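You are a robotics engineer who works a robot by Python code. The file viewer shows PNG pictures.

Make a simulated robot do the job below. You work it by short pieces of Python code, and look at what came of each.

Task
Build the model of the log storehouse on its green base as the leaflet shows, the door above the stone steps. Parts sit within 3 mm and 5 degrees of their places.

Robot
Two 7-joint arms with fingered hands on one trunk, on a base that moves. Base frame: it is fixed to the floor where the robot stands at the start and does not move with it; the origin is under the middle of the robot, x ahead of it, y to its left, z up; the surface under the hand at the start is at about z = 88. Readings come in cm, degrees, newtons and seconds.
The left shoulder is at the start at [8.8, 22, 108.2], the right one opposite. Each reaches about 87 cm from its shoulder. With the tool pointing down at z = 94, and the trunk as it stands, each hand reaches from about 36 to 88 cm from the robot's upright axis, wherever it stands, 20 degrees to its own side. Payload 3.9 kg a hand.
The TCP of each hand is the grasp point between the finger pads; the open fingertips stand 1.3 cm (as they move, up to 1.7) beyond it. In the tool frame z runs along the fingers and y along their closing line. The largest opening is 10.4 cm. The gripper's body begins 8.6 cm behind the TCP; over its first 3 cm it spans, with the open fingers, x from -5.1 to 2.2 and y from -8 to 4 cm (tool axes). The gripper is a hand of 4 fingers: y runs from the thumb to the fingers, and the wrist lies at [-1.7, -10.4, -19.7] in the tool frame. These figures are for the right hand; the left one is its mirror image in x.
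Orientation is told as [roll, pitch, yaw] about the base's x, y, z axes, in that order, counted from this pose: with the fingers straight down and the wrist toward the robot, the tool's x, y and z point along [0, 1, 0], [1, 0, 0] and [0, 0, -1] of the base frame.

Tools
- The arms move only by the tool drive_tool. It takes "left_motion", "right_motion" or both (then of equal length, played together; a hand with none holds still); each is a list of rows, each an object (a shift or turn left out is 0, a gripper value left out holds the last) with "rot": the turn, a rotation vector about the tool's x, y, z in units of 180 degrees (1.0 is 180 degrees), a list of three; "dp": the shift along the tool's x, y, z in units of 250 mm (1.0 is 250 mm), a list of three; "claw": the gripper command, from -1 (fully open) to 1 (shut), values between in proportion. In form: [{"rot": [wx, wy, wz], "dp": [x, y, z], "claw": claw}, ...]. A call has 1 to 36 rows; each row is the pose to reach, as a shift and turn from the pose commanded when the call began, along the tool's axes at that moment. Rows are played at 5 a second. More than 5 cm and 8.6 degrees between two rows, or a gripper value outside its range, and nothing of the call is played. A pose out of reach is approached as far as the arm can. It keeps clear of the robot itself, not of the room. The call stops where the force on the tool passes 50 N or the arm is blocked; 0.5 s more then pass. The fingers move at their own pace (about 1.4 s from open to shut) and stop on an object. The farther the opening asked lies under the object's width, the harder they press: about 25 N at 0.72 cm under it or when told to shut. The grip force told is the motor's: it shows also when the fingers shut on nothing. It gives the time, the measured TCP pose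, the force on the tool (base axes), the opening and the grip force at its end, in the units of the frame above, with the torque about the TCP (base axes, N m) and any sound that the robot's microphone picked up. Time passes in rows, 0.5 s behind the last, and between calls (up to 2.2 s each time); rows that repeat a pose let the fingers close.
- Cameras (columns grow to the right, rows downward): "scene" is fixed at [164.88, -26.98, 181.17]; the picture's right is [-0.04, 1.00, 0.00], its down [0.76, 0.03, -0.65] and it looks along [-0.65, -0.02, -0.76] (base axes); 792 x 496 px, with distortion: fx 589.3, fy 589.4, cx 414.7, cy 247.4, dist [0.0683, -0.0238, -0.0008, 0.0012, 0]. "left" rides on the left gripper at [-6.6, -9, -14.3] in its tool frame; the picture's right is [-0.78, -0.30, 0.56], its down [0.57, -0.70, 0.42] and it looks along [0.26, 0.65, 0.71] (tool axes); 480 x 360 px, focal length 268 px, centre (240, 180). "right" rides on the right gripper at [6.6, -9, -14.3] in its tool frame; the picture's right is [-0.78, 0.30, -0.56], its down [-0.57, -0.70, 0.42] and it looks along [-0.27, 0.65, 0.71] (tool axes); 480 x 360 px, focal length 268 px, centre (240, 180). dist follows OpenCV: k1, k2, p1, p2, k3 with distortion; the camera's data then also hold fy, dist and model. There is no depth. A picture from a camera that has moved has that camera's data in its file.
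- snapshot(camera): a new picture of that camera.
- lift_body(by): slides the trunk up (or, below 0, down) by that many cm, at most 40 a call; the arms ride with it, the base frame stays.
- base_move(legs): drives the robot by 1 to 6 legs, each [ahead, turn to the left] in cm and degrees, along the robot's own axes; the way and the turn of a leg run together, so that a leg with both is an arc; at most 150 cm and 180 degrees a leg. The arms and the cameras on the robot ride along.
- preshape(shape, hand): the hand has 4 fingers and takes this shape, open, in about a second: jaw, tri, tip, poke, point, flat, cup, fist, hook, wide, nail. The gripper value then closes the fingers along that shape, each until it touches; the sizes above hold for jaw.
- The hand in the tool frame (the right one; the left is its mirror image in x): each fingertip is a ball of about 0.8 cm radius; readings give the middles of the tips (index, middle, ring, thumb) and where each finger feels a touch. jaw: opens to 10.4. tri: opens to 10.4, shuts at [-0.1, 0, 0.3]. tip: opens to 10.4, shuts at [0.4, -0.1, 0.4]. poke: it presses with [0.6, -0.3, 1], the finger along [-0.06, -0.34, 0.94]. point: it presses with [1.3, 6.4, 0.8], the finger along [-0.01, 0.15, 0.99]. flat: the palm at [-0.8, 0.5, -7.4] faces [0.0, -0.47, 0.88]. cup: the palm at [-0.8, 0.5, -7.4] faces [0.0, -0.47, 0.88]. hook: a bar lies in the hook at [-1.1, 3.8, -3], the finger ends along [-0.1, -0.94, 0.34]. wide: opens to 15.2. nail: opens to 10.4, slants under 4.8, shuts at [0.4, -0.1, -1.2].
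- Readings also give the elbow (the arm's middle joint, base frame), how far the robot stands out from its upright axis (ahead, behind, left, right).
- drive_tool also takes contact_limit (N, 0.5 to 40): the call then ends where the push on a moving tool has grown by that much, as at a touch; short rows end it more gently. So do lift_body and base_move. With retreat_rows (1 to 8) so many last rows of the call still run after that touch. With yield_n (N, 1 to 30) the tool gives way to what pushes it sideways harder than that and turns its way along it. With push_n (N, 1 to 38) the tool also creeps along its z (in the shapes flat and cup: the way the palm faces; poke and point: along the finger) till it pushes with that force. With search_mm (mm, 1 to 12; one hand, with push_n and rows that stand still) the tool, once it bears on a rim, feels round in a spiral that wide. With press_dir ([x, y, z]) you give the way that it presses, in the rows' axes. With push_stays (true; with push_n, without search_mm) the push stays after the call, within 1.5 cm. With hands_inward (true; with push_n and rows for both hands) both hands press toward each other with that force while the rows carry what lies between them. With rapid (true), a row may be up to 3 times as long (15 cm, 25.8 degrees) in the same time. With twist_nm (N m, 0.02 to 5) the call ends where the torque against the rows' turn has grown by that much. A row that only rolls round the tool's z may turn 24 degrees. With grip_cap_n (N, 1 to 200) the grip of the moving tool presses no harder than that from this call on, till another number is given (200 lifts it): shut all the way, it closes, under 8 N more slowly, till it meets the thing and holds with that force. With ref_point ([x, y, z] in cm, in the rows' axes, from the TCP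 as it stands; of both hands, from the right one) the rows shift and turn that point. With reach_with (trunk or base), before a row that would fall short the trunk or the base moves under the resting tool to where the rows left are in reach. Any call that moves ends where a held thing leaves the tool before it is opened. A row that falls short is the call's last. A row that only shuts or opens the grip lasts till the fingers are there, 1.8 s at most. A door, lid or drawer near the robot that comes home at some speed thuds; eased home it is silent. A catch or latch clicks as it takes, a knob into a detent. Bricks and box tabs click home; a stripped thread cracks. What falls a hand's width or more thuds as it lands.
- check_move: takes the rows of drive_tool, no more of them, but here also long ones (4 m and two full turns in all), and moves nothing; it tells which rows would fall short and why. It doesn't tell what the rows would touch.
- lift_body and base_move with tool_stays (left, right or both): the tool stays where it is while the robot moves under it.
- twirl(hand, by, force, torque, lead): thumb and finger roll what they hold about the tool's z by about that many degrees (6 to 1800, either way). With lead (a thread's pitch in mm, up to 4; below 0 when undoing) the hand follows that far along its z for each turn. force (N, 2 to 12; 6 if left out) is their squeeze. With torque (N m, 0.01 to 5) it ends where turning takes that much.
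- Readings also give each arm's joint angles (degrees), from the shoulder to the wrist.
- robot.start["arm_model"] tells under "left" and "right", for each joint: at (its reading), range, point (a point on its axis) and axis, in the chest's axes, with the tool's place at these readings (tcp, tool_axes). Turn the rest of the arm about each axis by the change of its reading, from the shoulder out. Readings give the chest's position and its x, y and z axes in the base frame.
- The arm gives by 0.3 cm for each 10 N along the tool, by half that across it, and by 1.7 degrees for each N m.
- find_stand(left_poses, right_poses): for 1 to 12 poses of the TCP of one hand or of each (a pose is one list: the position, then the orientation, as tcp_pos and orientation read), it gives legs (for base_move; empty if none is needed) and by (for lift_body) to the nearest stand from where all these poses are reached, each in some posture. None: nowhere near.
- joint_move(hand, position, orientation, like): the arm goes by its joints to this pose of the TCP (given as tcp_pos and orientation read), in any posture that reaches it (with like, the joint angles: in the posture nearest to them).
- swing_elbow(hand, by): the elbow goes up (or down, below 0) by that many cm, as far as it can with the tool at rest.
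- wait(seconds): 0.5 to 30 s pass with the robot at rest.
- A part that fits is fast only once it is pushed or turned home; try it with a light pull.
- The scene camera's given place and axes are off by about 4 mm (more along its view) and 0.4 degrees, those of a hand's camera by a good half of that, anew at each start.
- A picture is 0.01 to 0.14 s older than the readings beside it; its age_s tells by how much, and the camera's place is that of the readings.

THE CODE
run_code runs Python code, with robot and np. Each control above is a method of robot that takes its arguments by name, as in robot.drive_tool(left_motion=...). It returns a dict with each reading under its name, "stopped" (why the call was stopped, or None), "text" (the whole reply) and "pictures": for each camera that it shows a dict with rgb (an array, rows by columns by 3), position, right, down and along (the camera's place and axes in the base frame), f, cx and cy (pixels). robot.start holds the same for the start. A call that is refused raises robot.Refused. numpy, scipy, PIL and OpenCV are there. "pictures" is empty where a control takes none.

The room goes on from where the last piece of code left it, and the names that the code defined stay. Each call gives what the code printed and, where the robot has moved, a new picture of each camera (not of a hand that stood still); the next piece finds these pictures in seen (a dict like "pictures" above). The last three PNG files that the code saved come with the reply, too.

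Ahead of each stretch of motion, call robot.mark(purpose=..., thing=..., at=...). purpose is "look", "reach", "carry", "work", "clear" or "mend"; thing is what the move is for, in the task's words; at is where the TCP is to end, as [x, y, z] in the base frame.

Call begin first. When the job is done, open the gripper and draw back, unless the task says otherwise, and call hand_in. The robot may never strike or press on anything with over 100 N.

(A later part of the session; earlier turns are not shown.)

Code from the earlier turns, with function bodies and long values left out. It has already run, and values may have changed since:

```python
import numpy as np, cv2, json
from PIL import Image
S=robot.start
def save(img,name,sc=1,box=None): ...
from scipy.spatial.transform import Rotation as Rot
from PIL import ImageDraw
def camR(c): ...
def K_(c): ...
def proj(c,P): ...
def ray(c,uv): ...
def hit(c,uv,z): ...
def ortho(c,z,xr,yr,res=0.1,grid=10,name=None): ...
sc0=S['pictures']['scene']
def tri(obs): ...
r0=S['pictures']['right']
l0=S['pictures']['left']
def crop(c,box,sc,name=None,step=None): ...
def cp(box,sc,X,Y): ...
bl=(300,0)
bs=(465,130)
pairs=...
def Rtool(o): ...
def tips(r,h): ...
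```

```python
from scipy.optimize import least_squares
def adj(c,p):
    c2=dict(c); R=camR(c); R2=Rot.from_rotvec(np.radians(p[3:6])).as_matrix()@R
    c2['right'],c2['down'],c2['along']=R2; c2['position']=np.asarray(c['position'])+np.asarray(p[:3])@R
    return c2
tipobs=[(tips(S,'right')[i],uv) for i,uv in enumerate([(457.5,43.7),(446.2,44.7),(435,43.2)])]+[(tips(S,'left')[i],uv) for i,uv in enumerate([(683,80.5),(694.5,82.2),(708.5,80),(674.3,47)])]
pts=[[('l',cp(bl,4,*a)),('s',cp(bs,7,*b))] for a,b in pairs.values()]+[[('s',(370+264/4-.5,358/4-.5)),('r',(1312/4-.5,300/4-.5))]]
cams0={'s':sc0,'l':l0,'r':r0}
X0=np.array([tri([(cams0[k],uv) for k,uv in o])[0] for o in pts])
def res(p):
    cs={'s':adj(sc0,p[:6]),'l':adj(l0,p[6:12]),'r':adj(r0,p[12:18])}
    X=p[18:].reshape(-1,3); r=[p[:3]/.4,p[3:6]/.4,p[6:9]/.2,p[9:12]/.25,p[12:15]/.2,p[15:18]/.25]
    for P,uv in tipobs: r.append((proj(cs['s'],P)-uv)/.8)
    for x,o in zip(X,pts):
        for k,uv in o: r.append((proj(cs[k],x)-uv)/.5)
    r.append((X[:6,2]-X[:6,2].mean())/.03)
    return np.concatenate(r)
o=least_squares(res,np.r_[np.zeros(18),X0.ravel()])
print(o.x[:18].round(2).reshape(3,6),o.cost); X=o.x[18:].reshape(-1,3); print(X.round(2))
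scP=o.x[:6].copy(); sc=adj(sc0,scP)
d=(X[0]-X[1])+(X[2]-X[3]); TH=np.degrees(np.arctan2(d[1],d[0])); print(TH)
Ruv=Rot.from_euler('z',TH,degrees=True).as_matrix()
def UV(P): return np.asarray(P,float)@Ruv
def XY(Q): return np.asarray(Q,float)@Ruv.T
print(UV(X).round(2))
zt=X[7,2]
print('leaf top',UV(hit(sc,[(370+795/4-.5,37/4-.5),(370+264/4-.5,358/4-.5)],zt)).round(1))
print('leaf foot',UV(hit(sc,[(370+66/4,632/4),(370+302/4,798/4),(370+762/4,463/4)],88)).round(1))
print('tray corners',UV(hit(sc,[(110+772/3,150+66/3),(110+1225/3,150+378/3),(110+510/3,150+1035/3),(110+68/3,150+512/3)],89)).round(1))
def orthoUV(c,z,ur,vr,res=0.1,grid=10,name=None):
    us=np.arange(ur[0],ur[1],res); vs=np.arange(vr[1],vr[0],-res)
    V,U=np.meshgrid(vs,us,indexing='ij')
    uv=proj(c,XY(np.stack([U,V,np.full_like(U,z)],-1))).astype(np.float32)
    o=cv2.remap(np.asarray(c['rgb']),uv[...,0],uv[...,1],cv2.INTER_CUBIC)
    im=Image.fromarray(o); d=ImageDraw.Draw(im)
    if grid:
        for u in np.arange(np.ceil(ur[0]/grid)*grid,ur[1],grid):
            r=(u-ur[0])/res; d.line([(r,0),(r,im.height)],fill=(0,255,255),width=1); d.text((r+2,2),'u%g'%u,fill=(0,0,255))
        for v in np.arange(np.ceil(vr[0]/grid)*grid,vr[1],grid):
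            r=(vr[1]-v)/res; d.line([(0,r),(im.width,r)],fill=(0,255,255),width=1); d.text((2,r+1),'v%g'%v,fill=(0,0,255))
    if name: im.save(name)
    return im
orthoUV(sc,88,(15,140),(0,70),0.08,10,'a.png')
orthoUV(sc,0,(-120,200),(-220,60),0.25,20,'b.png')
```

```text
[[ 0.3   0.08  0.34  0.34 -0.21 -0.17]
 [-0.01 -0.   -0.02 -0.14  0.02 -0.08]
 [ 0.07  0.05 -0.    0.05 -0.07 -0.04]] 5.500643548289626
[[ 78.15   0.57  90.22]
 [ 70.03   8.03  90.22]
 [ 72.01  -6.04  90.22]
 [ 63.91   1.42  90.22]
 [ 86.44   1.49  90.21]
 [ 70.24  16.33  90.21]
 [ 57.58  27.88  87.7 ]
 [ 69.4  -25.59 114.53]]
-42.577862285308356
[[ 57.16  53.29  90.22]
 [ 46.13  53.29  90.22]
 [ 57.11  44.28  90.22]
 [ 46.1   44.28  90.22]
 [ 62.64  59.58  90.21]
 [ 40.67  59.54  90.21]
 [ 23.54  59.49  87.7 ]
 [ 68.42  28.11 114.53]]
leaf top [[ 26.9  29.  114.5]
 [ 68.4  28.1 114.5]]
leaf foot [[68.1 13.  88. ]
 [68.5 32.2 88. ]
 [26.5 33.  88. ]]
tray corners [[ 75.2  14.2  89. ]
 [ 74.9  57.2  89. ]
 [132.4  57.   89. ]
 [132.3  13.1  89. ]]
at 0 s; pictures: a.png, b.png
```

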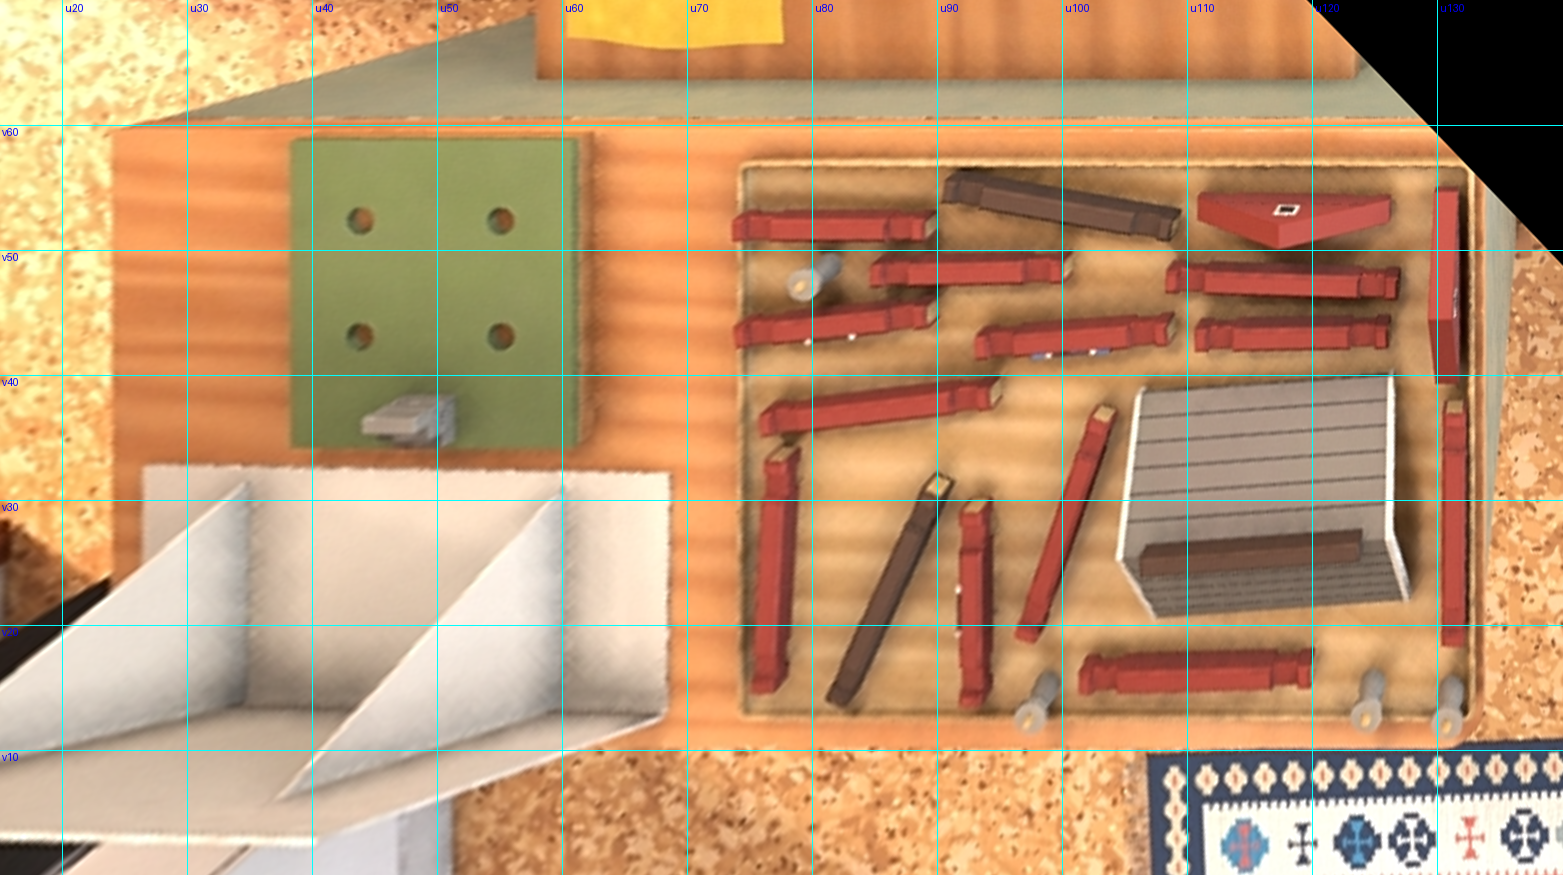

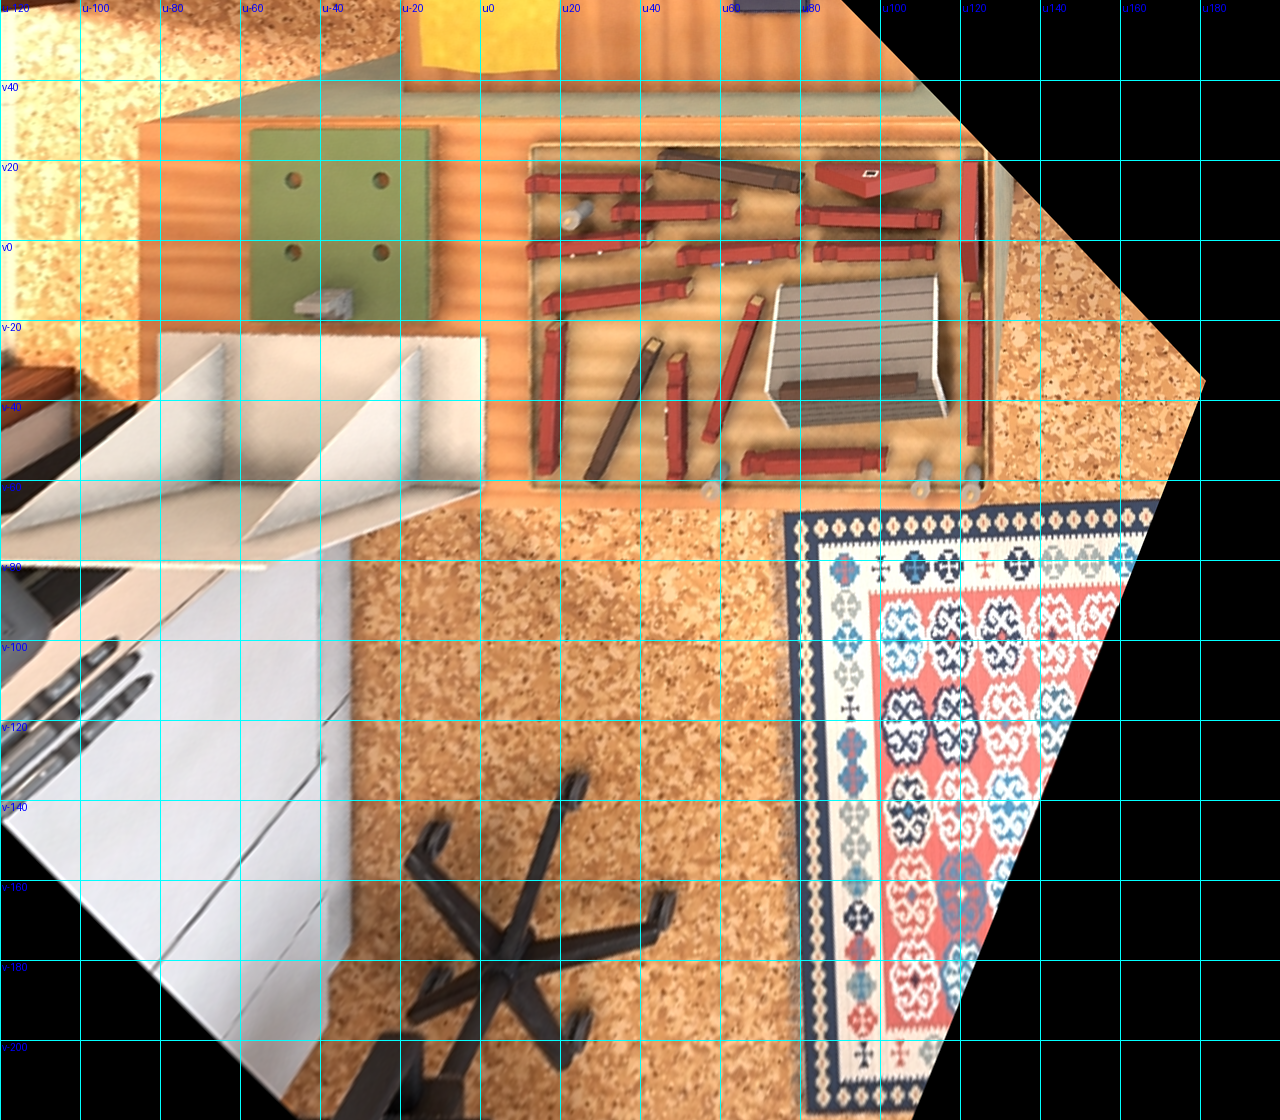

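```python
AM=S['arm_model']
def rod(a,t):
    a=np.asarray(a,float); a=a/np.linalg.norm(a); Kx=np.array([[0,-a[2],a[1]],[a[2],0,-a[0]],[-a[1],a[0],0]])
    return np.eye(3)+np.sin(t)*Kx+(1-np.cos(t))*Kx@Kx
def fk(h,q):
    m=AM[h]; R=np.eye(3); t=np.zeros(3); P=[]; A=[]
    for i in range(7):
        p=np.array(m['point'][i]); a=np.array(m['axis'][i]); P.append(R@p+t); A.append(R@a)
        Ri=rod(a,np.radians(q[i]-m['at'][i])); t=R@(p-Ri@p)+t; R=R@Ri
    return R@np.array(m['tcp'])+t, R@np.array(m['tool_axes']).T, np.array(P), np.array(A)
def ik(h,p,Rt,q0,qref=None,it=60,ez=None):
    q=np.array(q0,float); rg=np.array(AM[h]['range'])
    for k in range(it):
        x,R,P,A=fk(h,q)
        e=np.r_[p-x,20*Rot.from_matrix(Rt@R.T).as_rotvec()]
        J=np.r_[np.cross(A,x-P).T,20*A.T]
        if ez is not None:
            je=np.cross(A,P[3]-P)[:,2]; je[3:]=0
            J=np.r_[J,0.1*je[None]]; e=np.r_[e,0.1*(ez-P[3,2])]
        dq=J.T@np.linalg.solve(J@J.T+0.3*np.eye(len(e)),e)
        dq=np.degrees(dq); m=np.abs(dq).max()
        if m>15: dq*=15/m
        q=np.clip(q+dq,rg[:,0]+3,rg[:,1]-3)
        if m<0.02: break
    x,R,P,A=fk(h,q)
    return q,np.linalg.norm(p-x)+20*np.linalg.norm(Rot.from_matrix(Rt@R.T).as_rotvec()),P
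def Rdown(psi): return Rtool([0,0,psi])
def segdist(a,b,c,d):
    s=np.linspace(0,1,25)[:,None]; X=a+(b-a)*s
    t=np.clip((X-c)@(d-c)/((d-c)@(d-c)),0,1)[:,None]
    return np.linalg.norm(X-(c+(d-c)*t),axis=1).min()
LT=(np.array([26.9,29,114.5]),np.array([68.4,28.1,114.5])); LR=(np.array([68.4,28.1,114.5]),np.array([68.1,13,88.]))
def leafclear(W):
    return min(segdist(W[i],W[j],*L) for i,j in((1,3),(3,5),(5,6)) for L in (LT,LR))
def solve(stand,pos,psi,ez=0,q0=None):
    u,v,hd,zc=stand; Rb=Rot.from_euler('z',hd,degrees=True).as_matrix(); o=np.array([u,v,zc])
    p=Rb.T@(np.array(pos)-o); Rt=Rb.T@Rdown(psi)
    q=np.array(AM['right']['at']) if q0 is None else q0
    x0,R0,_,_=fk('right',q); y0=np.degrees(np.arctan2(R0[1,1],R0[0,1])); y1=psi-hd
    for s in np.linspace(0,1,6)[1:]:
        q,e,P=ik('right',x0+(p-x0)*s,Rdown(y0+(y1-y0)*s),q,it=12 if s<1 else 60,ez=ez)
    q,e,P=ik('right',p,Rt,q)
    return q,e,P@Rb.T+o
place={'longL':((46.1,48.8,95),180),'longR':((57.2,48.8,95),180),'front':((51.6,41.5,96),270),'back':((51.6,56.1,96),90),'pilBL':((46.1,53.3,93),150),'roof':((51.6,48.8,112),180)}
for stand in [(80,-20,150,125),(80,-20,150,132),(75,-20,130,125),(70,-20,120,125),(85,-18,150,125)]:
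    print(stand)
    for k,(p,psi) in place.items():
        q,e,W=solve(stand,p,psi,ez=0)
        print('  ',k,q.round(0),'err %.2f'%e,'elbow',W[3].round(0),'clear %.1f'%leafclear(W))
r=robot.check_move(right_motion=[{'dp':[0,-0.1,-0.2]}]); print(r)
print(robot.find_stand(right_poses=[list(XY(p))+[0,0,(psi+TH+180)%360-180] for p,psi in place.values()]))
```

```text
(80, -20, 150, 125)
   longL [  37.   61.  -26.   50.  -84.   60. -169.] err 26.58 elbow [ 82.  31. 116.] clear 11.0
   longR [  12.   64.   -1.   65.  -88.   67. -169.] err 27.58 elbow [ 91.  29. 114.] clear 16.6
   front [  61.   32. -142.   15.   87.  112. -164.] err 77.02 elbow [ 68.  24. 113.] clear 1.9
   back [  56.   77.  -63.   69. -123.   66. -106.] err 0.00 elbow [ 84.  32. 125.] clear 12.1
   pilBL [  41.   71.  -48.   58.  -88.   41. -169.] err 9.37 elbow [ 84.  32. 120.] clear 12.0
   roof [  34.   72.   -7.   64.  -89.   80. -169.] err 22.01 elbow [ 87.  32. 121.] clear 17.3
(80, -20, 150, 132)
   longL [  39.   56.  -34.   38.  -76.   54. -169.] err 30.91 elbow [ 80.  30. 121.] clear 10.8
   longR [  14.   60.   -7.   56.  -85.   60. -169.] err 30.96 elbow [ 90.  28. 119.] clear 16.3
   front [  54.   39. -144.   25.   87.  112. -169.] err 74.39 elbow [ 72.  26. 118.] clear 2.7
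   back [  64.   73.  -86.   62. -117.   54.  -99.] err 0.00 elbow [ 80.  32. 132.] clear 14.3
   pilBL [  38.   63.  -46.   49.  -87.   36. -169.] err 12.32 elbow [ 82.  31. 123.] clear 11.5
   roof [  28.   69.   -8.   64.  -88.   73. -169.] err 23.42 elbow [ 88.  31. 125.] clear 19.4
(75, -20, 130, 125)
   longL [  65.   40.  -59.   27.  -67.   59. -169.] err 31.75 elbow [ 78.  28. 119.] clear 8.3
   longR [  44.   53.  -32.   52.  -84.   66. -169.] err 29.76 elbow [ 90.  28. 115.] clear 15.7
   front [  69.   24. -144.   25.   87.  112. -169.] err 73.57 elbow [ 73.  24. 115.] clear 2.9
   back [  75.   53.  -79.   56. -120.   62. -111.] err 0.00 elbow [ 82.  30. 125.] clear 10.7
   pilBL [  62.   47.  -61.   42.  -87.   43. -169.] err 13.29 elbow [ 82.  29. 119.] clear 9.4
   roof [  63.   54.  -33.   51.  -88.   78. -169.] err 24.39 elbow [ 85.  30. 123.] clear 16.7
(70, -20, 120, 125)
   longL [  88.   24. -144.   17.   79.  112. -165.] err 78.46 elbow [ 72.  25. 124.] clear 9.6
   longR [  54.   45.  -41.   43.  -81.   67. -169.] err 32.65 elbow [ 87.  26. 116.] clear 13.8
   front [  87.   10. -144.   32.   85.  112. -169.] err 85.41 elbow [ 67.  21. 122.] clear 3.2
   back [  79.   44.  -82.   52. -118.   60. -115.] err 0.00 elbow [ 81.  28. 125.] clear 9.6
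   pilBL [  66.   36.  -63.   35.  -83.   45. -169.] err 16.77 elbow [ 80.  26. 119.] clear 7.2
   roof [  70.   44.  -37.   43.  -88.   80. -169.] err 26.88 elbow [ 83.  28. 123.] clear 15.3
(85, -18, 150, 125)
   longL [  44.   58.  -34.   47.  -84.   57. -169.] err 24.95 elbow [ 84.  33. 117.] clear 12.7
   longR [  19.   65.  -10.   66.  -88.   62. -169.] err 24.88 elbow [ 94.  32. 114.] clear 18.5
   front [  67.   36. -144.   28.   85.  112. -169.] err 74.27 elbow [ 72.  27. 116.] clear 2.7
   back [  63.   70.  -69.   64. -123.   68. -103.] err 0.00 elbow [ 84.  34. 125.] clear 13.0
   pilBL [  51.   67.  -59.   54.  -88.   39. -169.] err 7.01 elbow [ 85.  34. 121.] clear 13.4
   roof [  43.   71.  -17.   63.  -89.   76. -169.] err 20.03 elbow [ 89.  34. 121.] clear 19.5
{'stopped': None, 'text': 'every row is in reach\nright fingertips at the last pose, as now bent (base frame): [[47.5, -21.1, 117.3], [47.6, -23.4, 117.2], [47.5, -25.8, 117.6], [35.6, -22.3, 117.5]]', 'every row is in reach': '', 'right fingertips at the last pose, as now bent (base frame)': [[47.5, -21.1, 117.3], [47.6, -23.4, 117.2], [47.5, -25.8, 117.6], [35.6, -22.3, 117.5]], 'pictures': {}}
{'stopped': None, 'text': 'legs: [[0.0, 49.4], [69.15, 0.0], [0.0, -49.4]]\nby: 0.0', 'legs': [[0.0, 49.4], [69.15, 0.0], [0.0, -49.4]], 'by': 0.0, 'pictures': {}}
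at 0 s; pictures: scene
```

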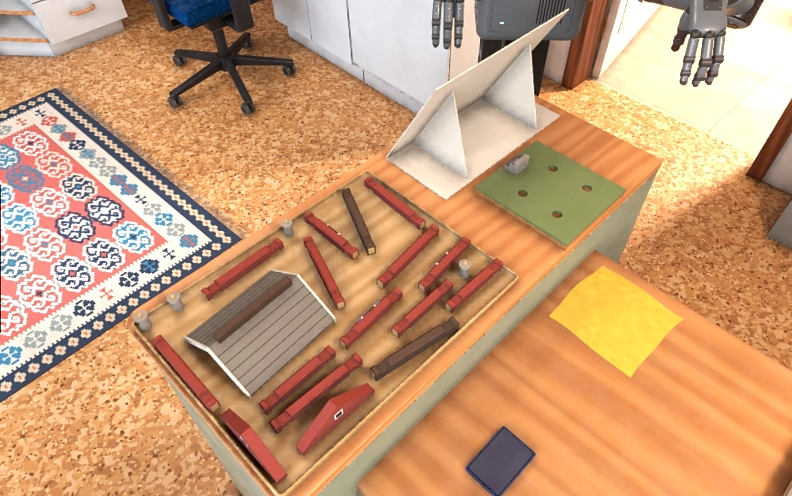

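```python
QF=np.array([59.3,87.8,-11.4,114.8,89.7,-100.1,41.8])
print(fk('right',QF)[0],fk('right',QF)[1].round(2))
pick={'pil1':((82,48.7,92),180),'pil2':((99,15,92),180),'pil3':((125,15,92),90),'pil4':((131,15,92),90),'sill1':((87.5,24,90),155),'sill2':((100,53.5,90),80),
'door1':((83,44.5,90),275),'door3':((101,43.5,90),274),'door2':((93.5,23,90),180),'long1':((78.5,25,90),177),'long2':((131.5,29,90),0),'long2b':((131.5,29,90),180),'long3':((118,48,90),90),'long4':((111,17,90),90),
'gab1':((118,53.5,92),90),'gab1b':((118,53.5,92),270),'gab2':((131,47,92),0),'gab2b':((131,47,92),180),'roof':((116,29,96),93)}
for stand in [(80,-20,150,125),(82,-19,130,125)]:
    print(stand)
    for k,(p,psi) in list(place.items())+list(pick.items()):
        q,e,W=solve(stand,p,psi,ez=0,q0=QF)
        print('  ',k,q.round(0),'err %.2f'%e,'elbow',W[3].round(0),'clear %.1f'%leafclear(W))
```

```text
[ 50.65210814 -31.41666782  10.26171473] [[-0.  1.  0.]
 [ 1.  0.  0.]
 [ 0.  0. -1.]]
(80, -20, 150, 125)
   longL [ 53.  80. -65.  82. 108. -40. -26.] err 0.00 elbow [ 85.  32. 125.] clear 14.2
   longR [ 15.  91. -28.  94. 109. -42. -32.] err 0.00 elbow [ 95.  30. 125.] clear 18.0
   front [  66.   67.  -72.   61.  128.  -95. -114.] err 0.00 elbow [ 77.  32. 125.] clear 12.1
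   back [ 56.  79. -75.  88.  51. -66.  97.] err 0.00 elbow [ 85.  32. 125.] clear 12.3
   pilBL [ 57.  79. -78.  82.  77. -30.  27.] err 0.00 elbow [ 84.  32. 125.] clear 13.3
   roof [ 30.  85. -15.  92. 100. -68. -19.] err 0.00 elbow [ 91.  31. 125.] clear 20.4
   pil1 [-55.  79.  34.  95. 123. -52. -65.] err 0.00 elbow [108.  22. 125.] clear 31.3
   pil2 [ -63.  -16.   64.  141.   90. -101.  -84.] err 2.92 elbow [101. -18. 110.] clear 34.0
   pil3 [-63. -20.  84. 118.  80. -68. -38.] err 0.02 elbow [100. -19. 111.] clear 34.0
   pil4 [-63. -10.  87. 104.  84. -70. -44.] err 0.02 elbow [104. -16. 111.] clear 34.0
   sill1 [-63.  -5.  38. 141.  63. -71. -44.] err 10.56 elbow [105. -14. 109.] clear 30.4
   sill2 [-63.  58.  32. 105.  36. -46.  69.] err 0.02 elbow [113.  12. 121.] clear 34.0
   door1 [  -8.   92.  -16.   84.  120.  -95. -139.] err 0.00 elbow [ 98.  29. 125.] clear 25.1
   door3 [ -50.   83.   22.   80.  111.  -99. -156.] err 0.00 elbow [106.  23. 125.] clear 33.0
   door2 [-63.   5.  51. 140.  87. -84. -71.] err 0.02 elbow [108. -10. 111.] clear 32.4
   long1 [-63.  31.  29. 141.  70. -58. -37.] err 6.61 elbow [113.   1. 114.] clear 20.8
   long2 [-63.  15.  55. 103.  23. -81.  92.] err 0.02 elbow [111.  -6. 112.] clear 34.0
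   long2b [ -51.   54.   72.   25.   90. -109. -134.] err 0.37 elbow [112.  14. 118.] clear 33.6
   long3 [-63.  37.  51.  94.  66. -42.   8.] err 0.02 elbow [114.   3. 116.] clear 34.0
   long4 [-63. -20.  60. 141.  60. -57. -23.] err 14.65 elbow [ 99. -19. 110.] clear 34.0
   gab1 [-63.  49.  48.  83.  74. -40.   8.] err 0.02 elbow [114.   9. 119.] clear 34.0
   gab1b [   9.   79.  -17.   13.   84. -112. -169.] err 14.49 elbow [ 94.  30. 119.] clear 24.9
   gab2 [-63.  57.  39.  72.  49. -73. 104.] err 0.02 elbow [113.  12. 121.] clear 34.0
   gab2b [ -43.   75.   70.    8.   88. -105. -130.] err 11.08 elbow [107.  22. 124.] clear 33.0
   roof [-63.  -5.  72. 130.  66. -65. -10.] err 0.02 elbow [106. -14. 111.] clear 34.0
(82, -19, 130, 125)
   longL [ 81.  40. -89.  51. 122. -43. -37.] err 0.00 elbow [ 82.  29. 125.] clear 11.9
   longR [ 69.  63. -78.  79. 110. -42. -30.] err 0.00 elbow [ 95.  31. 125.] clear 18.2
   front [  73.   23.  -45.   32.   92. -108. -116.] err 3.12 elbow [ 77.  25. 121.] clear 6.5
   back [ 81.  41. -98.  62.  62. -62.  92.] err 0.00 elbow [ 83.  29. 125.] clear 10.6
   pilBL [  83.   38. -102.   53.  102.  -29.   12.] err 0.00 elbow [ 82.  29. 125.] clear 10.8
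   roof [ 71.  54. -48.  73.  93. -69. -20.] err 0.00 elbow [ 91.  31. 125.] clear 20.0
   pil1 [ 23.  90. -39.  95. 121. -46. -55.] err 0.00 elbow [112.  24. 125.] clear 31.3
   pil2 [-63.   6.  38. 141.  80. -90. -71.] err 12.53 elbow [112. -19. 110.] clear 41.2
   pil3 [-63. -11.  64. 136.  69. -65. -27.] err 0.02 elbow [105. -23. 110.] clear 41.2
   pil4 [-63.  -3.  69. 124.  76. -65. -31.] err 0.02 elbow [109. -22. 111.] clear 41.2
   sill1 [-63.  60.  15. 141.  46. -37.   2.] err 9.63 elbow [124.   0. 120.] clear 30.4
   sill2 [-29.  91.  -6. 106.  37. -46.  89.] err 0.00 elbow [118.  17. 125.] clear 35.1
   door1 [  64.   73.  -82.   75.  124.  -93. -136.] err 0.00 elbow [100.  30. 125.] clear 26.1
   door3 [  28.   90.  -51.   83.  116.  -97. -148.] err 0.00 elbow [111.  25. 125.] clear 37.9
   door2 [-63.  50.  30. 141.  87. -56. -52.] err 2.33 elbow [124.  -3. 119.] clear 33.5
   long1 [-35.  91.  -4. 141.  59. -28.   2.] err 1.49 elbow [119.  16. 125.] clear 18.2
   long2 [-63.  41.  36. 116.  27. -86. 111.] err 0.02 elbow [122.  -7. 117.] clear 41.2
   long2b [ -63.   65.   41.   68.  128.  -87. -115.] err 0.02 elbow [124.   4. 123.] clear 41.2
   long3 [-63.  71.  28. 102.  54. -29.  43.] err 0.02 elbow [124.   6. 124.] clear 41.2
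   long4 [-63. -20.  34. 141.  37. -59. -15.] err 10.19 elbow [100. -24. 109.] clear 41.2
   gab1 [-56.  80.  25.  92.  66. -30.  37.] err 0.00 elbow [122.  11. 125.] clear 41.0
   gab1b [  40.   74.  -48.   29.   91. -112. -166.] err 8.52 elbow [105.  28. 121.] clear 34.6
   gab2 [-50.  84.  17.  84.  58. -75. 120.] err 0.00 elbow [121.  13. 125.] clear 40.8
   gab2b [  -4.   76.   33.   23.   91. -107. -117.] err 4.95 elbow [116.  20. 120.] clear 39.3
   roof [-63.  16.  50. 141.  52. -61.   9.] err 0.02 elbow [116. -16. 112.] clear 41.2
at 0 s; pictures: none, as the robot has not moved
```

```python
import time
def fkb(h,Q):
    m=AM[h]; n=len(Q); R=np.tile(np.eye(3),(n,1,1)); t=np.zeros((n,3)); P=[];A=[]
    for i in range(7):
        p=np.array(m['point'][i]); a=np.array(m['axis'][i]); a=a/np.linalg.norm(a)
        P.append(R@p+t); A.append(R@a)
        Kx=np.array([[0,-a[2],a[1]],[a[2],0,-a[0]],[-a[1],a[0],0]]); th=np.radians(Q[:,i]-m['at'][i])[:,None,None]
        Ri=np.eye(3)+np.sin(th)*Kx+(1-np.cos(th))*(Kx@Kx)
        t=np.einsum('nij,nj->ni',R,p-Ri@p)+t; R=R@Ri
    return R@np.array(m['tcp'])+t, R@np.array(m['tool_axes']).T, np.stack(P,1), np.stack(A,1)
def ikb(h,p,Rt,Q,it,wn=0.3,ez=-3):
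    rg=np.array(AM[h]['range']); mid=rg.mean(1); half=(rg[:,1]-rg[:,0])/2
    for k in range(it):
        x,R,P,A=fkb(h,Q)
        e=np.c_[p-x,20*Rot.from_matrix(Rt@R.transpose(0,2,1)).as_rotvec()]
        J=np.concatenate([np.cross(A,x[:,None]-P),20*A],2).transpose(0,2,1)
        Ji=J.transpose(0,2,1)@np.linalg.inv(J@J.transpose(0,2,1)+0.5*np.eye(6))
        s=(Q-mid)/half
        g=-s**7*0.6
        je=np.cross(A,P[:,3:4]-P)[:,:,2]; je[:,3:]=0
        g=g+je*np.maximum(ez-P[:,3,2],-3)[:,None]*0.0006
        dq=np.einsum('nij,nj->ni',Ji,e)+wn*np.einsum('nij,nj->ni',np.eye(7)-Ji@J,g)
        dq=np.degrees(dq); dq*=np.minimum(1,15/np.abs(dq).max(1))[:,None]
        Q=np.clip(Q+dq,rg[:,0]+3,rg[:,1]-3)
    x,R,P,A=fkb(h,Q)
    return Q,np.linalg.norm(p-x,axis=1)+20*np.linalg.norm(Rot.from_matrix(Rt@R.transpose(0,2,1)).as_rotvec(),axis=1),P
def solveb(stands,poses):
    st=np.repeat(np.array(stands,float),len(poses),0); ps=np.tile(np.array([list(p)+[psi] for p,psi in poses],float),(len(stands),1))
    Rb=Rot.from_euler('z',st[:,2:3],degrees=True).as_matrix(); o=st[:,[0,1,3]]
    p=np.einsum('nji,nj->ni',Rb,ps[:,:3]-o); y1=ps[:,3]-st[:,2]
    Q=np.tile(QF,(len(p),1)); x0=fk('right',QF)[0]; B=Rdown(0)
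    for s in np.linspace(0,1,9)[1:]:
        Rt=Rot.from_euler('z',(y1*s)[:,None],degrees=True).as_matrix()@B
        Q,e,P=ikb('right',x0+(p-x0)*s,Rt,Q,4 if s<1 else 30)
    Q,e,P=ikb('right',p,Rt,Q,8,wn=0)
    W=np.einsum('nij,nkj->nki',Rb,P)+o[:,None]
    n=len(stands); return Q.reshape(n,-1,7),e.reshape(n,-1),W.reshape(n,-1,7,3)
allp={**place,**pick}
for k in ['gab1b','gab2b','long2b']: allp.pop(k)
allp['pil2']=((99,15,92),120); allp['sill1']=((87.5,24,90),155)
stands=[(u,v,hd,zc) for u in (60,66,72,78,84) for v in (-20,) for hd in (90,105,120,135,150) for zc in (120,128,136,144)]
t0=time.time(); Q,E,W=solveb(stands,list(allp.values())); print(time.time()-t0)
names=list(allp)
order=np.argsort((E>0.2).sum(1))
for i in order[:25]:
    print(stands[i],[names[j] for j in np.where(E[i]>0.2)[0]],'clear',[round(leafclear(W[i,j]),0) for j in range(5)])
```

```text
2.62208890914917
(72, -20, 135, 136) ['pil2'] clear [np.float64(12.0), np.float64(16.0), np.float64(12.0), np.float64(11.0), np.float64(11.0)]
(72, -20, 120, 136) ['front'] clear [np.float64(9.0), np.float64(15.0), np.float64(10.0), np.float64(9.0), np.float64(7.0)]
(72, -20, 135, 128) ['pil2'] clear [np.float64(11.0), np.float64(16.0), np.float64(10.0), np.float64(10.0), np.float64(11.0)]
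(60, -20, 120, 120) ['door3', 'gab2'] clear [np.float64(8.0), np.float64(13.0), np.float64(7.0), np.float64(6.0), np.float64(8.0)]
(66, -20, 135, 128) ['door3', 'gab2'] clear [np.float64(11.0), np.float64(15.0), np.float64(11.0), np.float64(9.0), np.float64(10.0)]
(66, -20, 105, 120) ['front', 'pil2'] clear [np.float64(4.0), np.float64(13.0), np.float64(5.0), np.float64(4.0), np.float64(3.0)]
(66, -20, 120, 128) ['pil2', 'door3'] clear [np.float64(9.0), np.float64(15.0), np.float64(9.0), np.float64(8.0), np.float64(8.0)]
(66, -20, 120, 120) ['pil2', 'sill1'] clear [np.float64(9.0), np.float64(15.0), np.float64(6.0), np.float64(7.0), np.float64(8.0)]
(72, -20, 150, 128) ['pil2', 'long4'] clear [np.float64(12.0), np.float64(16.0), np.float64(12.0), np.float64(11.0), np.float64(11.0)]
(72, -20, 120, 128) ['front', 'pil2'] clear [np.float64(8.0), np.float64(15.0), np.float64(7.0), np.float64(8.0), np.float64(8.0)]
(78, -20, 135, 136) ['front', 'pil2'] clear [np.float64(11.0), np.float64(17.0), np.float64(11.0), np.float64(11.0), np.float64(10.0)]
(78, -20, 150, 136) ['pil2', 'long4'] clear [np.float64(13.0), np.float64(17.0), np.float64(13.0), np.float64(12.0), np.float64(12.0)]
(60, -20, 120, 128) ['door3', 'gab1', 'gab2'] clear [np.float64(8.0), np.float64(13.0), np.float64(10.0), np.float64(8.0), np.float64(8.0)]
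(60, -20, 135, 120) ['door3', 'gab1', 'gab2'] clear [np.float64(9.0), np.float64(13.0), np.float64(8.0), np.float64(7.0), np.float64(8.0)]
(66, -20, 120, 136) ['front', 'door3', 'gab2'] clear [np.float64(10.0), np.float64(15.0), np.float64(10.0), np.float64(10.0), np.float64(9.0)]
(66, -20, 135, 136) ['door3', 'gab1', 'gab2'] clear [np.float64(12.0), np.float64(15.0), np.float64(13.0), np.float64(11.0), np.float64(11.0)]
(84, -20, 150, 144) ['front', 'pil2', 'long4'] clear [np.float64(13.0), np.float64(18.0), np.float64(13.0), np.float64(12.0), np.float64(11.0)]
(78, -20, 135, 128) ['pil2', 'sill1', 'long4'] clear [np.float64(11.0), np.float64(17.0), np.float64(8.0), np.float64(10.0), np.float64(10.0)]
(60, -20, 135, 128) ['door3', 'gab1', 'gab2'] clear [np.float64(9.0), np.float64(13.0), np.float64(11.0), np.float64(9.0), np.float64(9.0)]
(66, -20, 150, 120) ['pil2', 'door3', 'long1', 'gab2'] clear [np.float64(10.0), np.float64(14.0), np.float64(10.0), np.float64(8.0), np.float64(10.0)]
(66, -20, 135, 120) ['pil2', 'sill1', 'door3', 'long1'] clear [np.float64(10.0), np.float64(15.0), np.float64(9.0), np.float64(8.0), np.float64(10.0)]
(72, -20, 150, 136) ['pil2', 'door3', 'long4', 'gab2'] clear [np.float64(13.0), np.float64(17.0), np.float64(14.0), np.float64(12.0), np.float64(12.0)]
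(66, -20, 150, 128) ['pil2', 'door3', 'gab1', 'gab2'] clear [np.float64(11.0), np.float64(14.0), np.float64(12.0), np.float64(10.0), np.float64(10.0)]
(72, -20, 135, 144) ['front', 'door3', 'gab1', 'gab2'] clear [np.float64(13.0), np.float64(16.0), np.float64(13.0), np.float64(12.0), np.float64(12.0)]
(60, -20, 120, 136) ['door3', 'long3', 'gab1', 'gab2'] clear [np.float64(10.0), np.float64(14.0), np.float64(12.0), np.float64(10.0), np.float64(9.0)]
at 0 s; pictures: none, as the robot has not moved
```

```python
LB0=np.array([26.5,13.8,88.]); LB1=np.array([68.1,13,88.]); LT0=np.array([26.9,29,114.5])
def leafrect(c,name,res=0.03,a=(0,1),b=(0,1)):
    s=np.arange(a[0],a[1],res/41.6); t=np.arange(b[1],b[0],-res/30.5)
    T,Sx=np.meshgrid(t,s,indexing='ij')
    P=LB0+Sx[...,None]*(LB1-LB0)+T[...,None]*(LT0-LB0)
    uv=proj(c,XY(P)).astype(np.float32)
    Image.fromarray(cv2.remap(np.asarray(c['rgb']),uv[...,0],uv[...,1],cv2.INTER_CUBIC)).save(name)
leafrect(r0,'a.png')
for back in (10,15,20,25):
    c=dict(r0); c['position']=r0['position']-[back,0,0]
    print(back,[proj(c,XY(LB0+s*(LB1-LB0)+t*(LT0-LB0))).round(0).tolist() for s,t in ((0,0),(0,.85),(.2,0),(.2,.85),(1,0),(1,.85))])
```

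```text
10 [[-14.0, 269.0], [-84.0, -27.0], [77.0, 247.0], [81.0, 15.0], [263.0, 203.0], [320.0, 76.0]]
15 [[25.0, 230.0], [-6.0, -42.0], [103.0, 216.0], [119.0, -2.0], [268.0, 185.0], [323.0, 63.0]]
20 [[57.0, 198.0], [49.0, -52.0], [124.0, 189.0], [148.0, -15.0], [273.0, 170.0], [326.0, 51.0]]
25 [[83.0, 171.0], [89.0, -59.0], [142.0, 167.0], [171.0, -25.0], [278.0, 156.0], [328.0, 41.0]]
at 0 s; pictures: a.png
```

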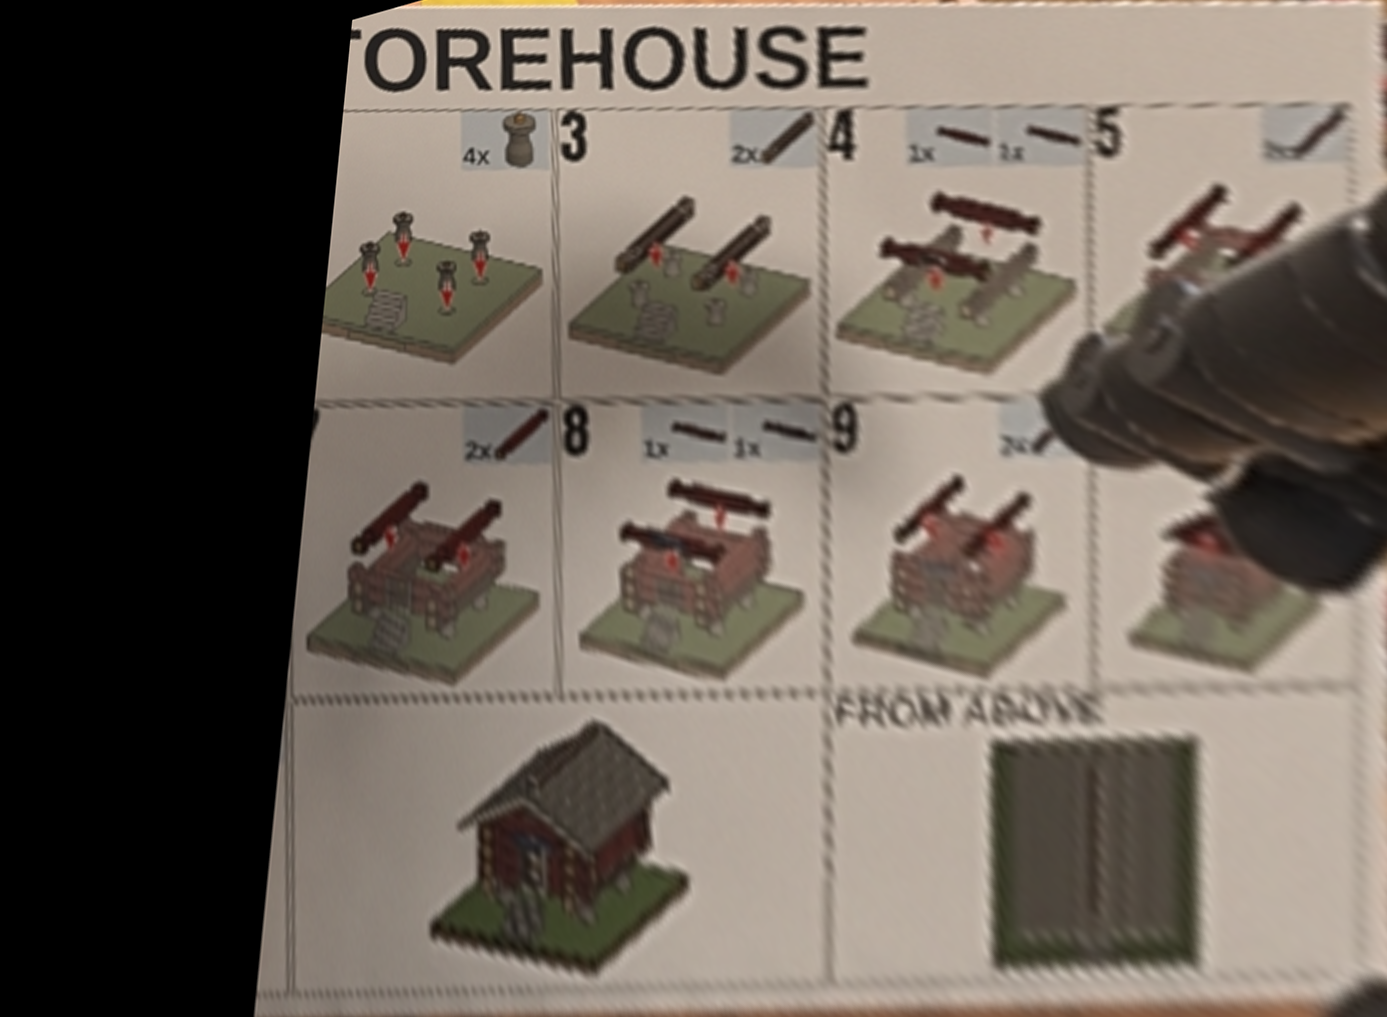

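```python
LOG=[]  # pictures with the readings beside them
def keep(tag,r,pics=None):
    pics=pics or r['pictures']; LOG.append((tag,r,pics)); return pics
def brief(r,h='right'):
    p=np.array(r[h+'_tcp_pos']); o=r[h+'_orientation']
    print('t',r['time'],'stop',r['stopped'],'| uv',UV(p).round(2),'ori',o,'psi %.1f'%((o[2]-TH)%360),'F',r[h+'_wrist_force'],'w',r[h+'_grip_width'],'gf',r[h+'_finger_force'],'\n   q',r[h+'_joint angles'],'elbow',UV(r[h+'_elbow']).round(0),'base',r['robot x, y, heading'],'chest',r['chest position'])
robot.mark(purpose='reach',thing='first pillar (drive to the long side of the counter)',at=list(XY([82,48.7,105])))
R_=robot.base_move(legs=[[-16,0]]); print(R_['text'])
r1=R_['pictures'].get('right') or robot.snapshot(camera='right')['pictures']['right']
keep('back',R_)
leafrect(r1,'a.png')
```

```text
time: 2.0
left_tcp_pos: [39.56, 24.51, 111.74]
left_orientation: [0.0, 0.1, -0.1]
left_wrist_force: [1.9, -1.3, -0.5]
left_torque: [-0.01, 0.03, -0.02]
left_grip_width: 10.38
left_finger_force: 0.0
left_shape: jaw
left_fingertips: [[-1.14, 5.96, 0.4], [1.06, 6.01, 0.4], [3.52, 5.96, 0.04], [-0.07, -6.02, 0.08]]
left_joint angles: [61.0, 70.1, -19.2, 116.5, 73.2, -102.9, 48.8]
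left_elbow: [10.08, 45.06, 108.77]
right_tcp_pos: [28.13, -22.33, 112.51]
right_orientation: [0.1, 0.0, 0.0]
right_wrist_force: [0.8, -0.7, 0.4]
right_torque: [-0.03, 0.01, 0.01]
right_grip_width: 10.37
right_finger_force: 0.1
right_shape: jaw
right_fingertips: [[1.26, 5.87, 0.33], [-1.1, 6.01, 0.35], [-3.6, 5.94, -0.06], [0.06, -5.97, 0.13]]
right_joint angles: [59.3, 87.8, -11.4, 114.8, -90.3, 100.1, -138.2]
right_elbow: [2.92, -48.93, 113.51]
trunk travel left (down, up): [-52.5, 41.5]
robot x, y, heading: [-16.4, 0.04, -0.0]
stands out: [63.3, 23.5, 53.2, 55.9]
chest position: [-15.89, 0.03, 107.27]
chest axes: [[1.0, -0.0003, -0.001], [0.0003, 1.0, 0.0], [0.001, 0.0, 1.0]]
at 2 s; pictures: scene, right, left, a.png
```

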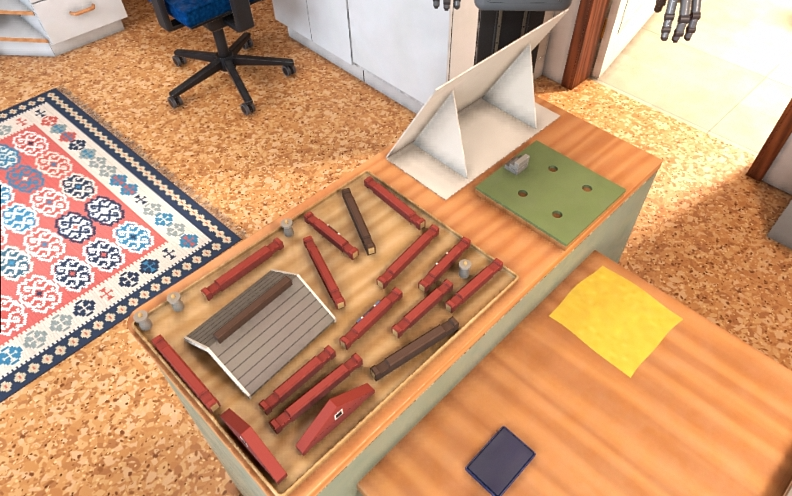

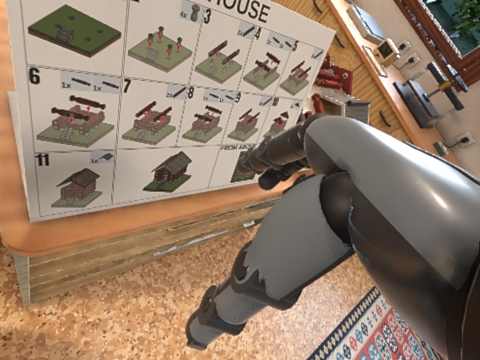

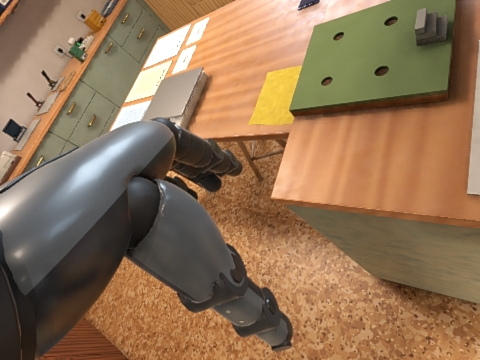

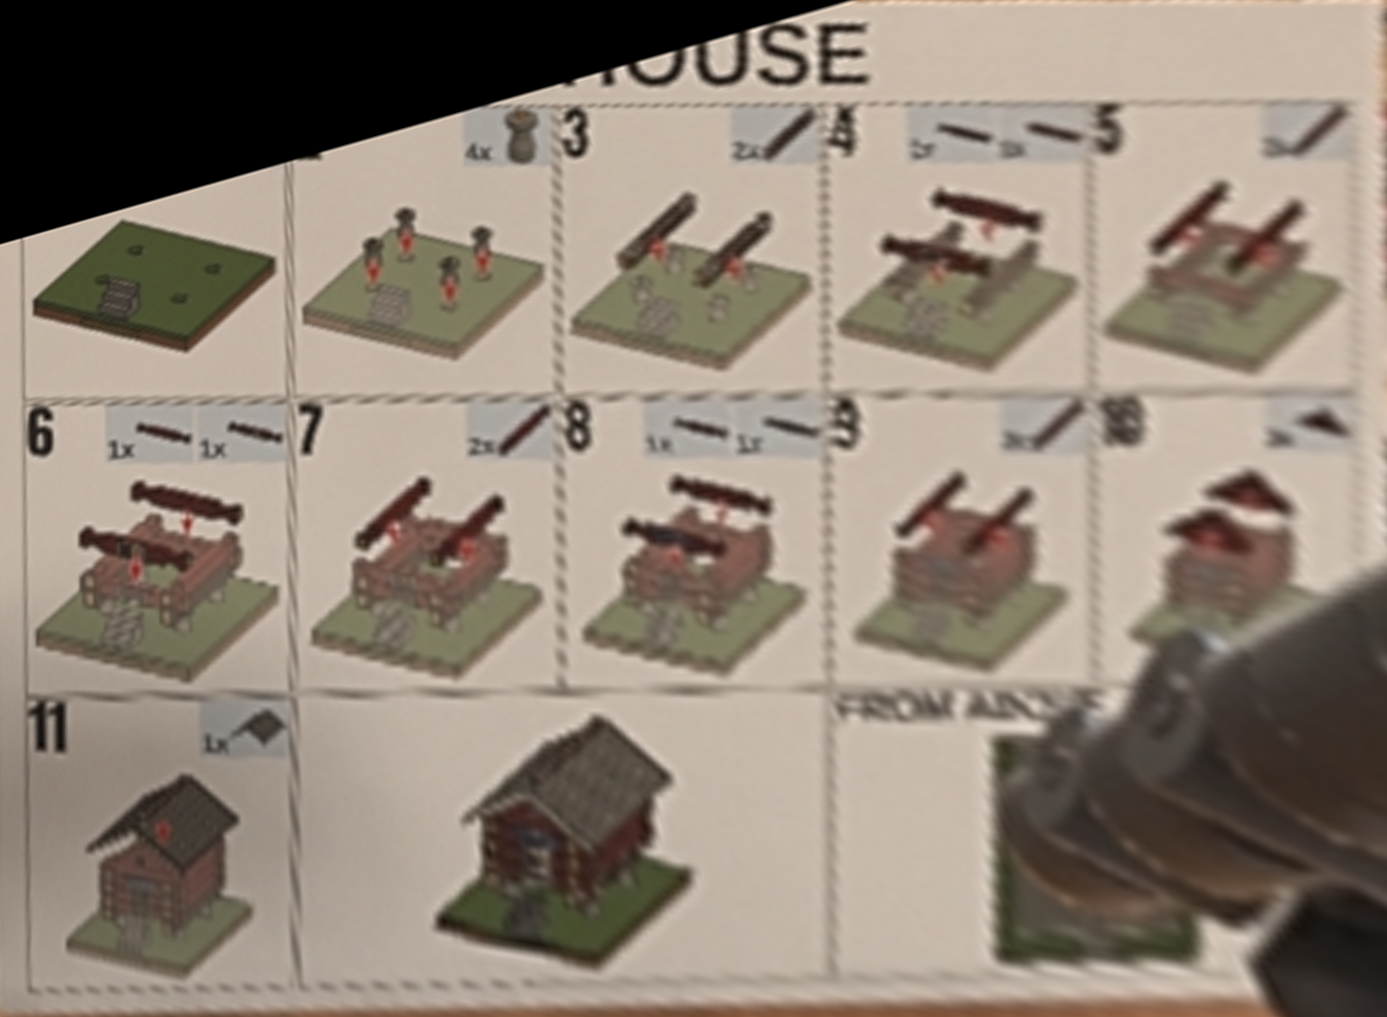

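```python
crop(r1,(0,190,300,330),4.5,'a.png',20)
ims=[crop(r1,(35,70,115,145),9),crop(r0,(195,85,275,160),9)]
W_=Image.new('RGB',(1440,675)); W_.paste(ims[0],(0,0)); W_.paste(ims[1],(720,0)); W_.save('b.png')
ims=[crop(r0,(105,170,185,245),9),crop(r0,(60,235,140,310),9)]
W_=Image.new('RGB',(1440,675)); W_.paste(ims[0],(0,0)); W_.paste(ims[1],(720,0)); W_.save('c.png')
print(UV(hit(r1,[(30,305),(200,262)],0)),UV(hit(r1,[(30,254),(200,228),(2,235)],88)))
```

```text
[[ 2.60415338e+01  1.21578640e+01  0.00000000e+00]
 [ 9.40143246e+01  4.68308732e+00 -1.42108547e-14]] [[25.86481757 10.12509477 88.        ]
 [47.9318106   7.52398827 88.        ]
 [23.7840398  12.99622101 88.        ]]
at 2 s; pictures: a.png, b.png, c.png
```

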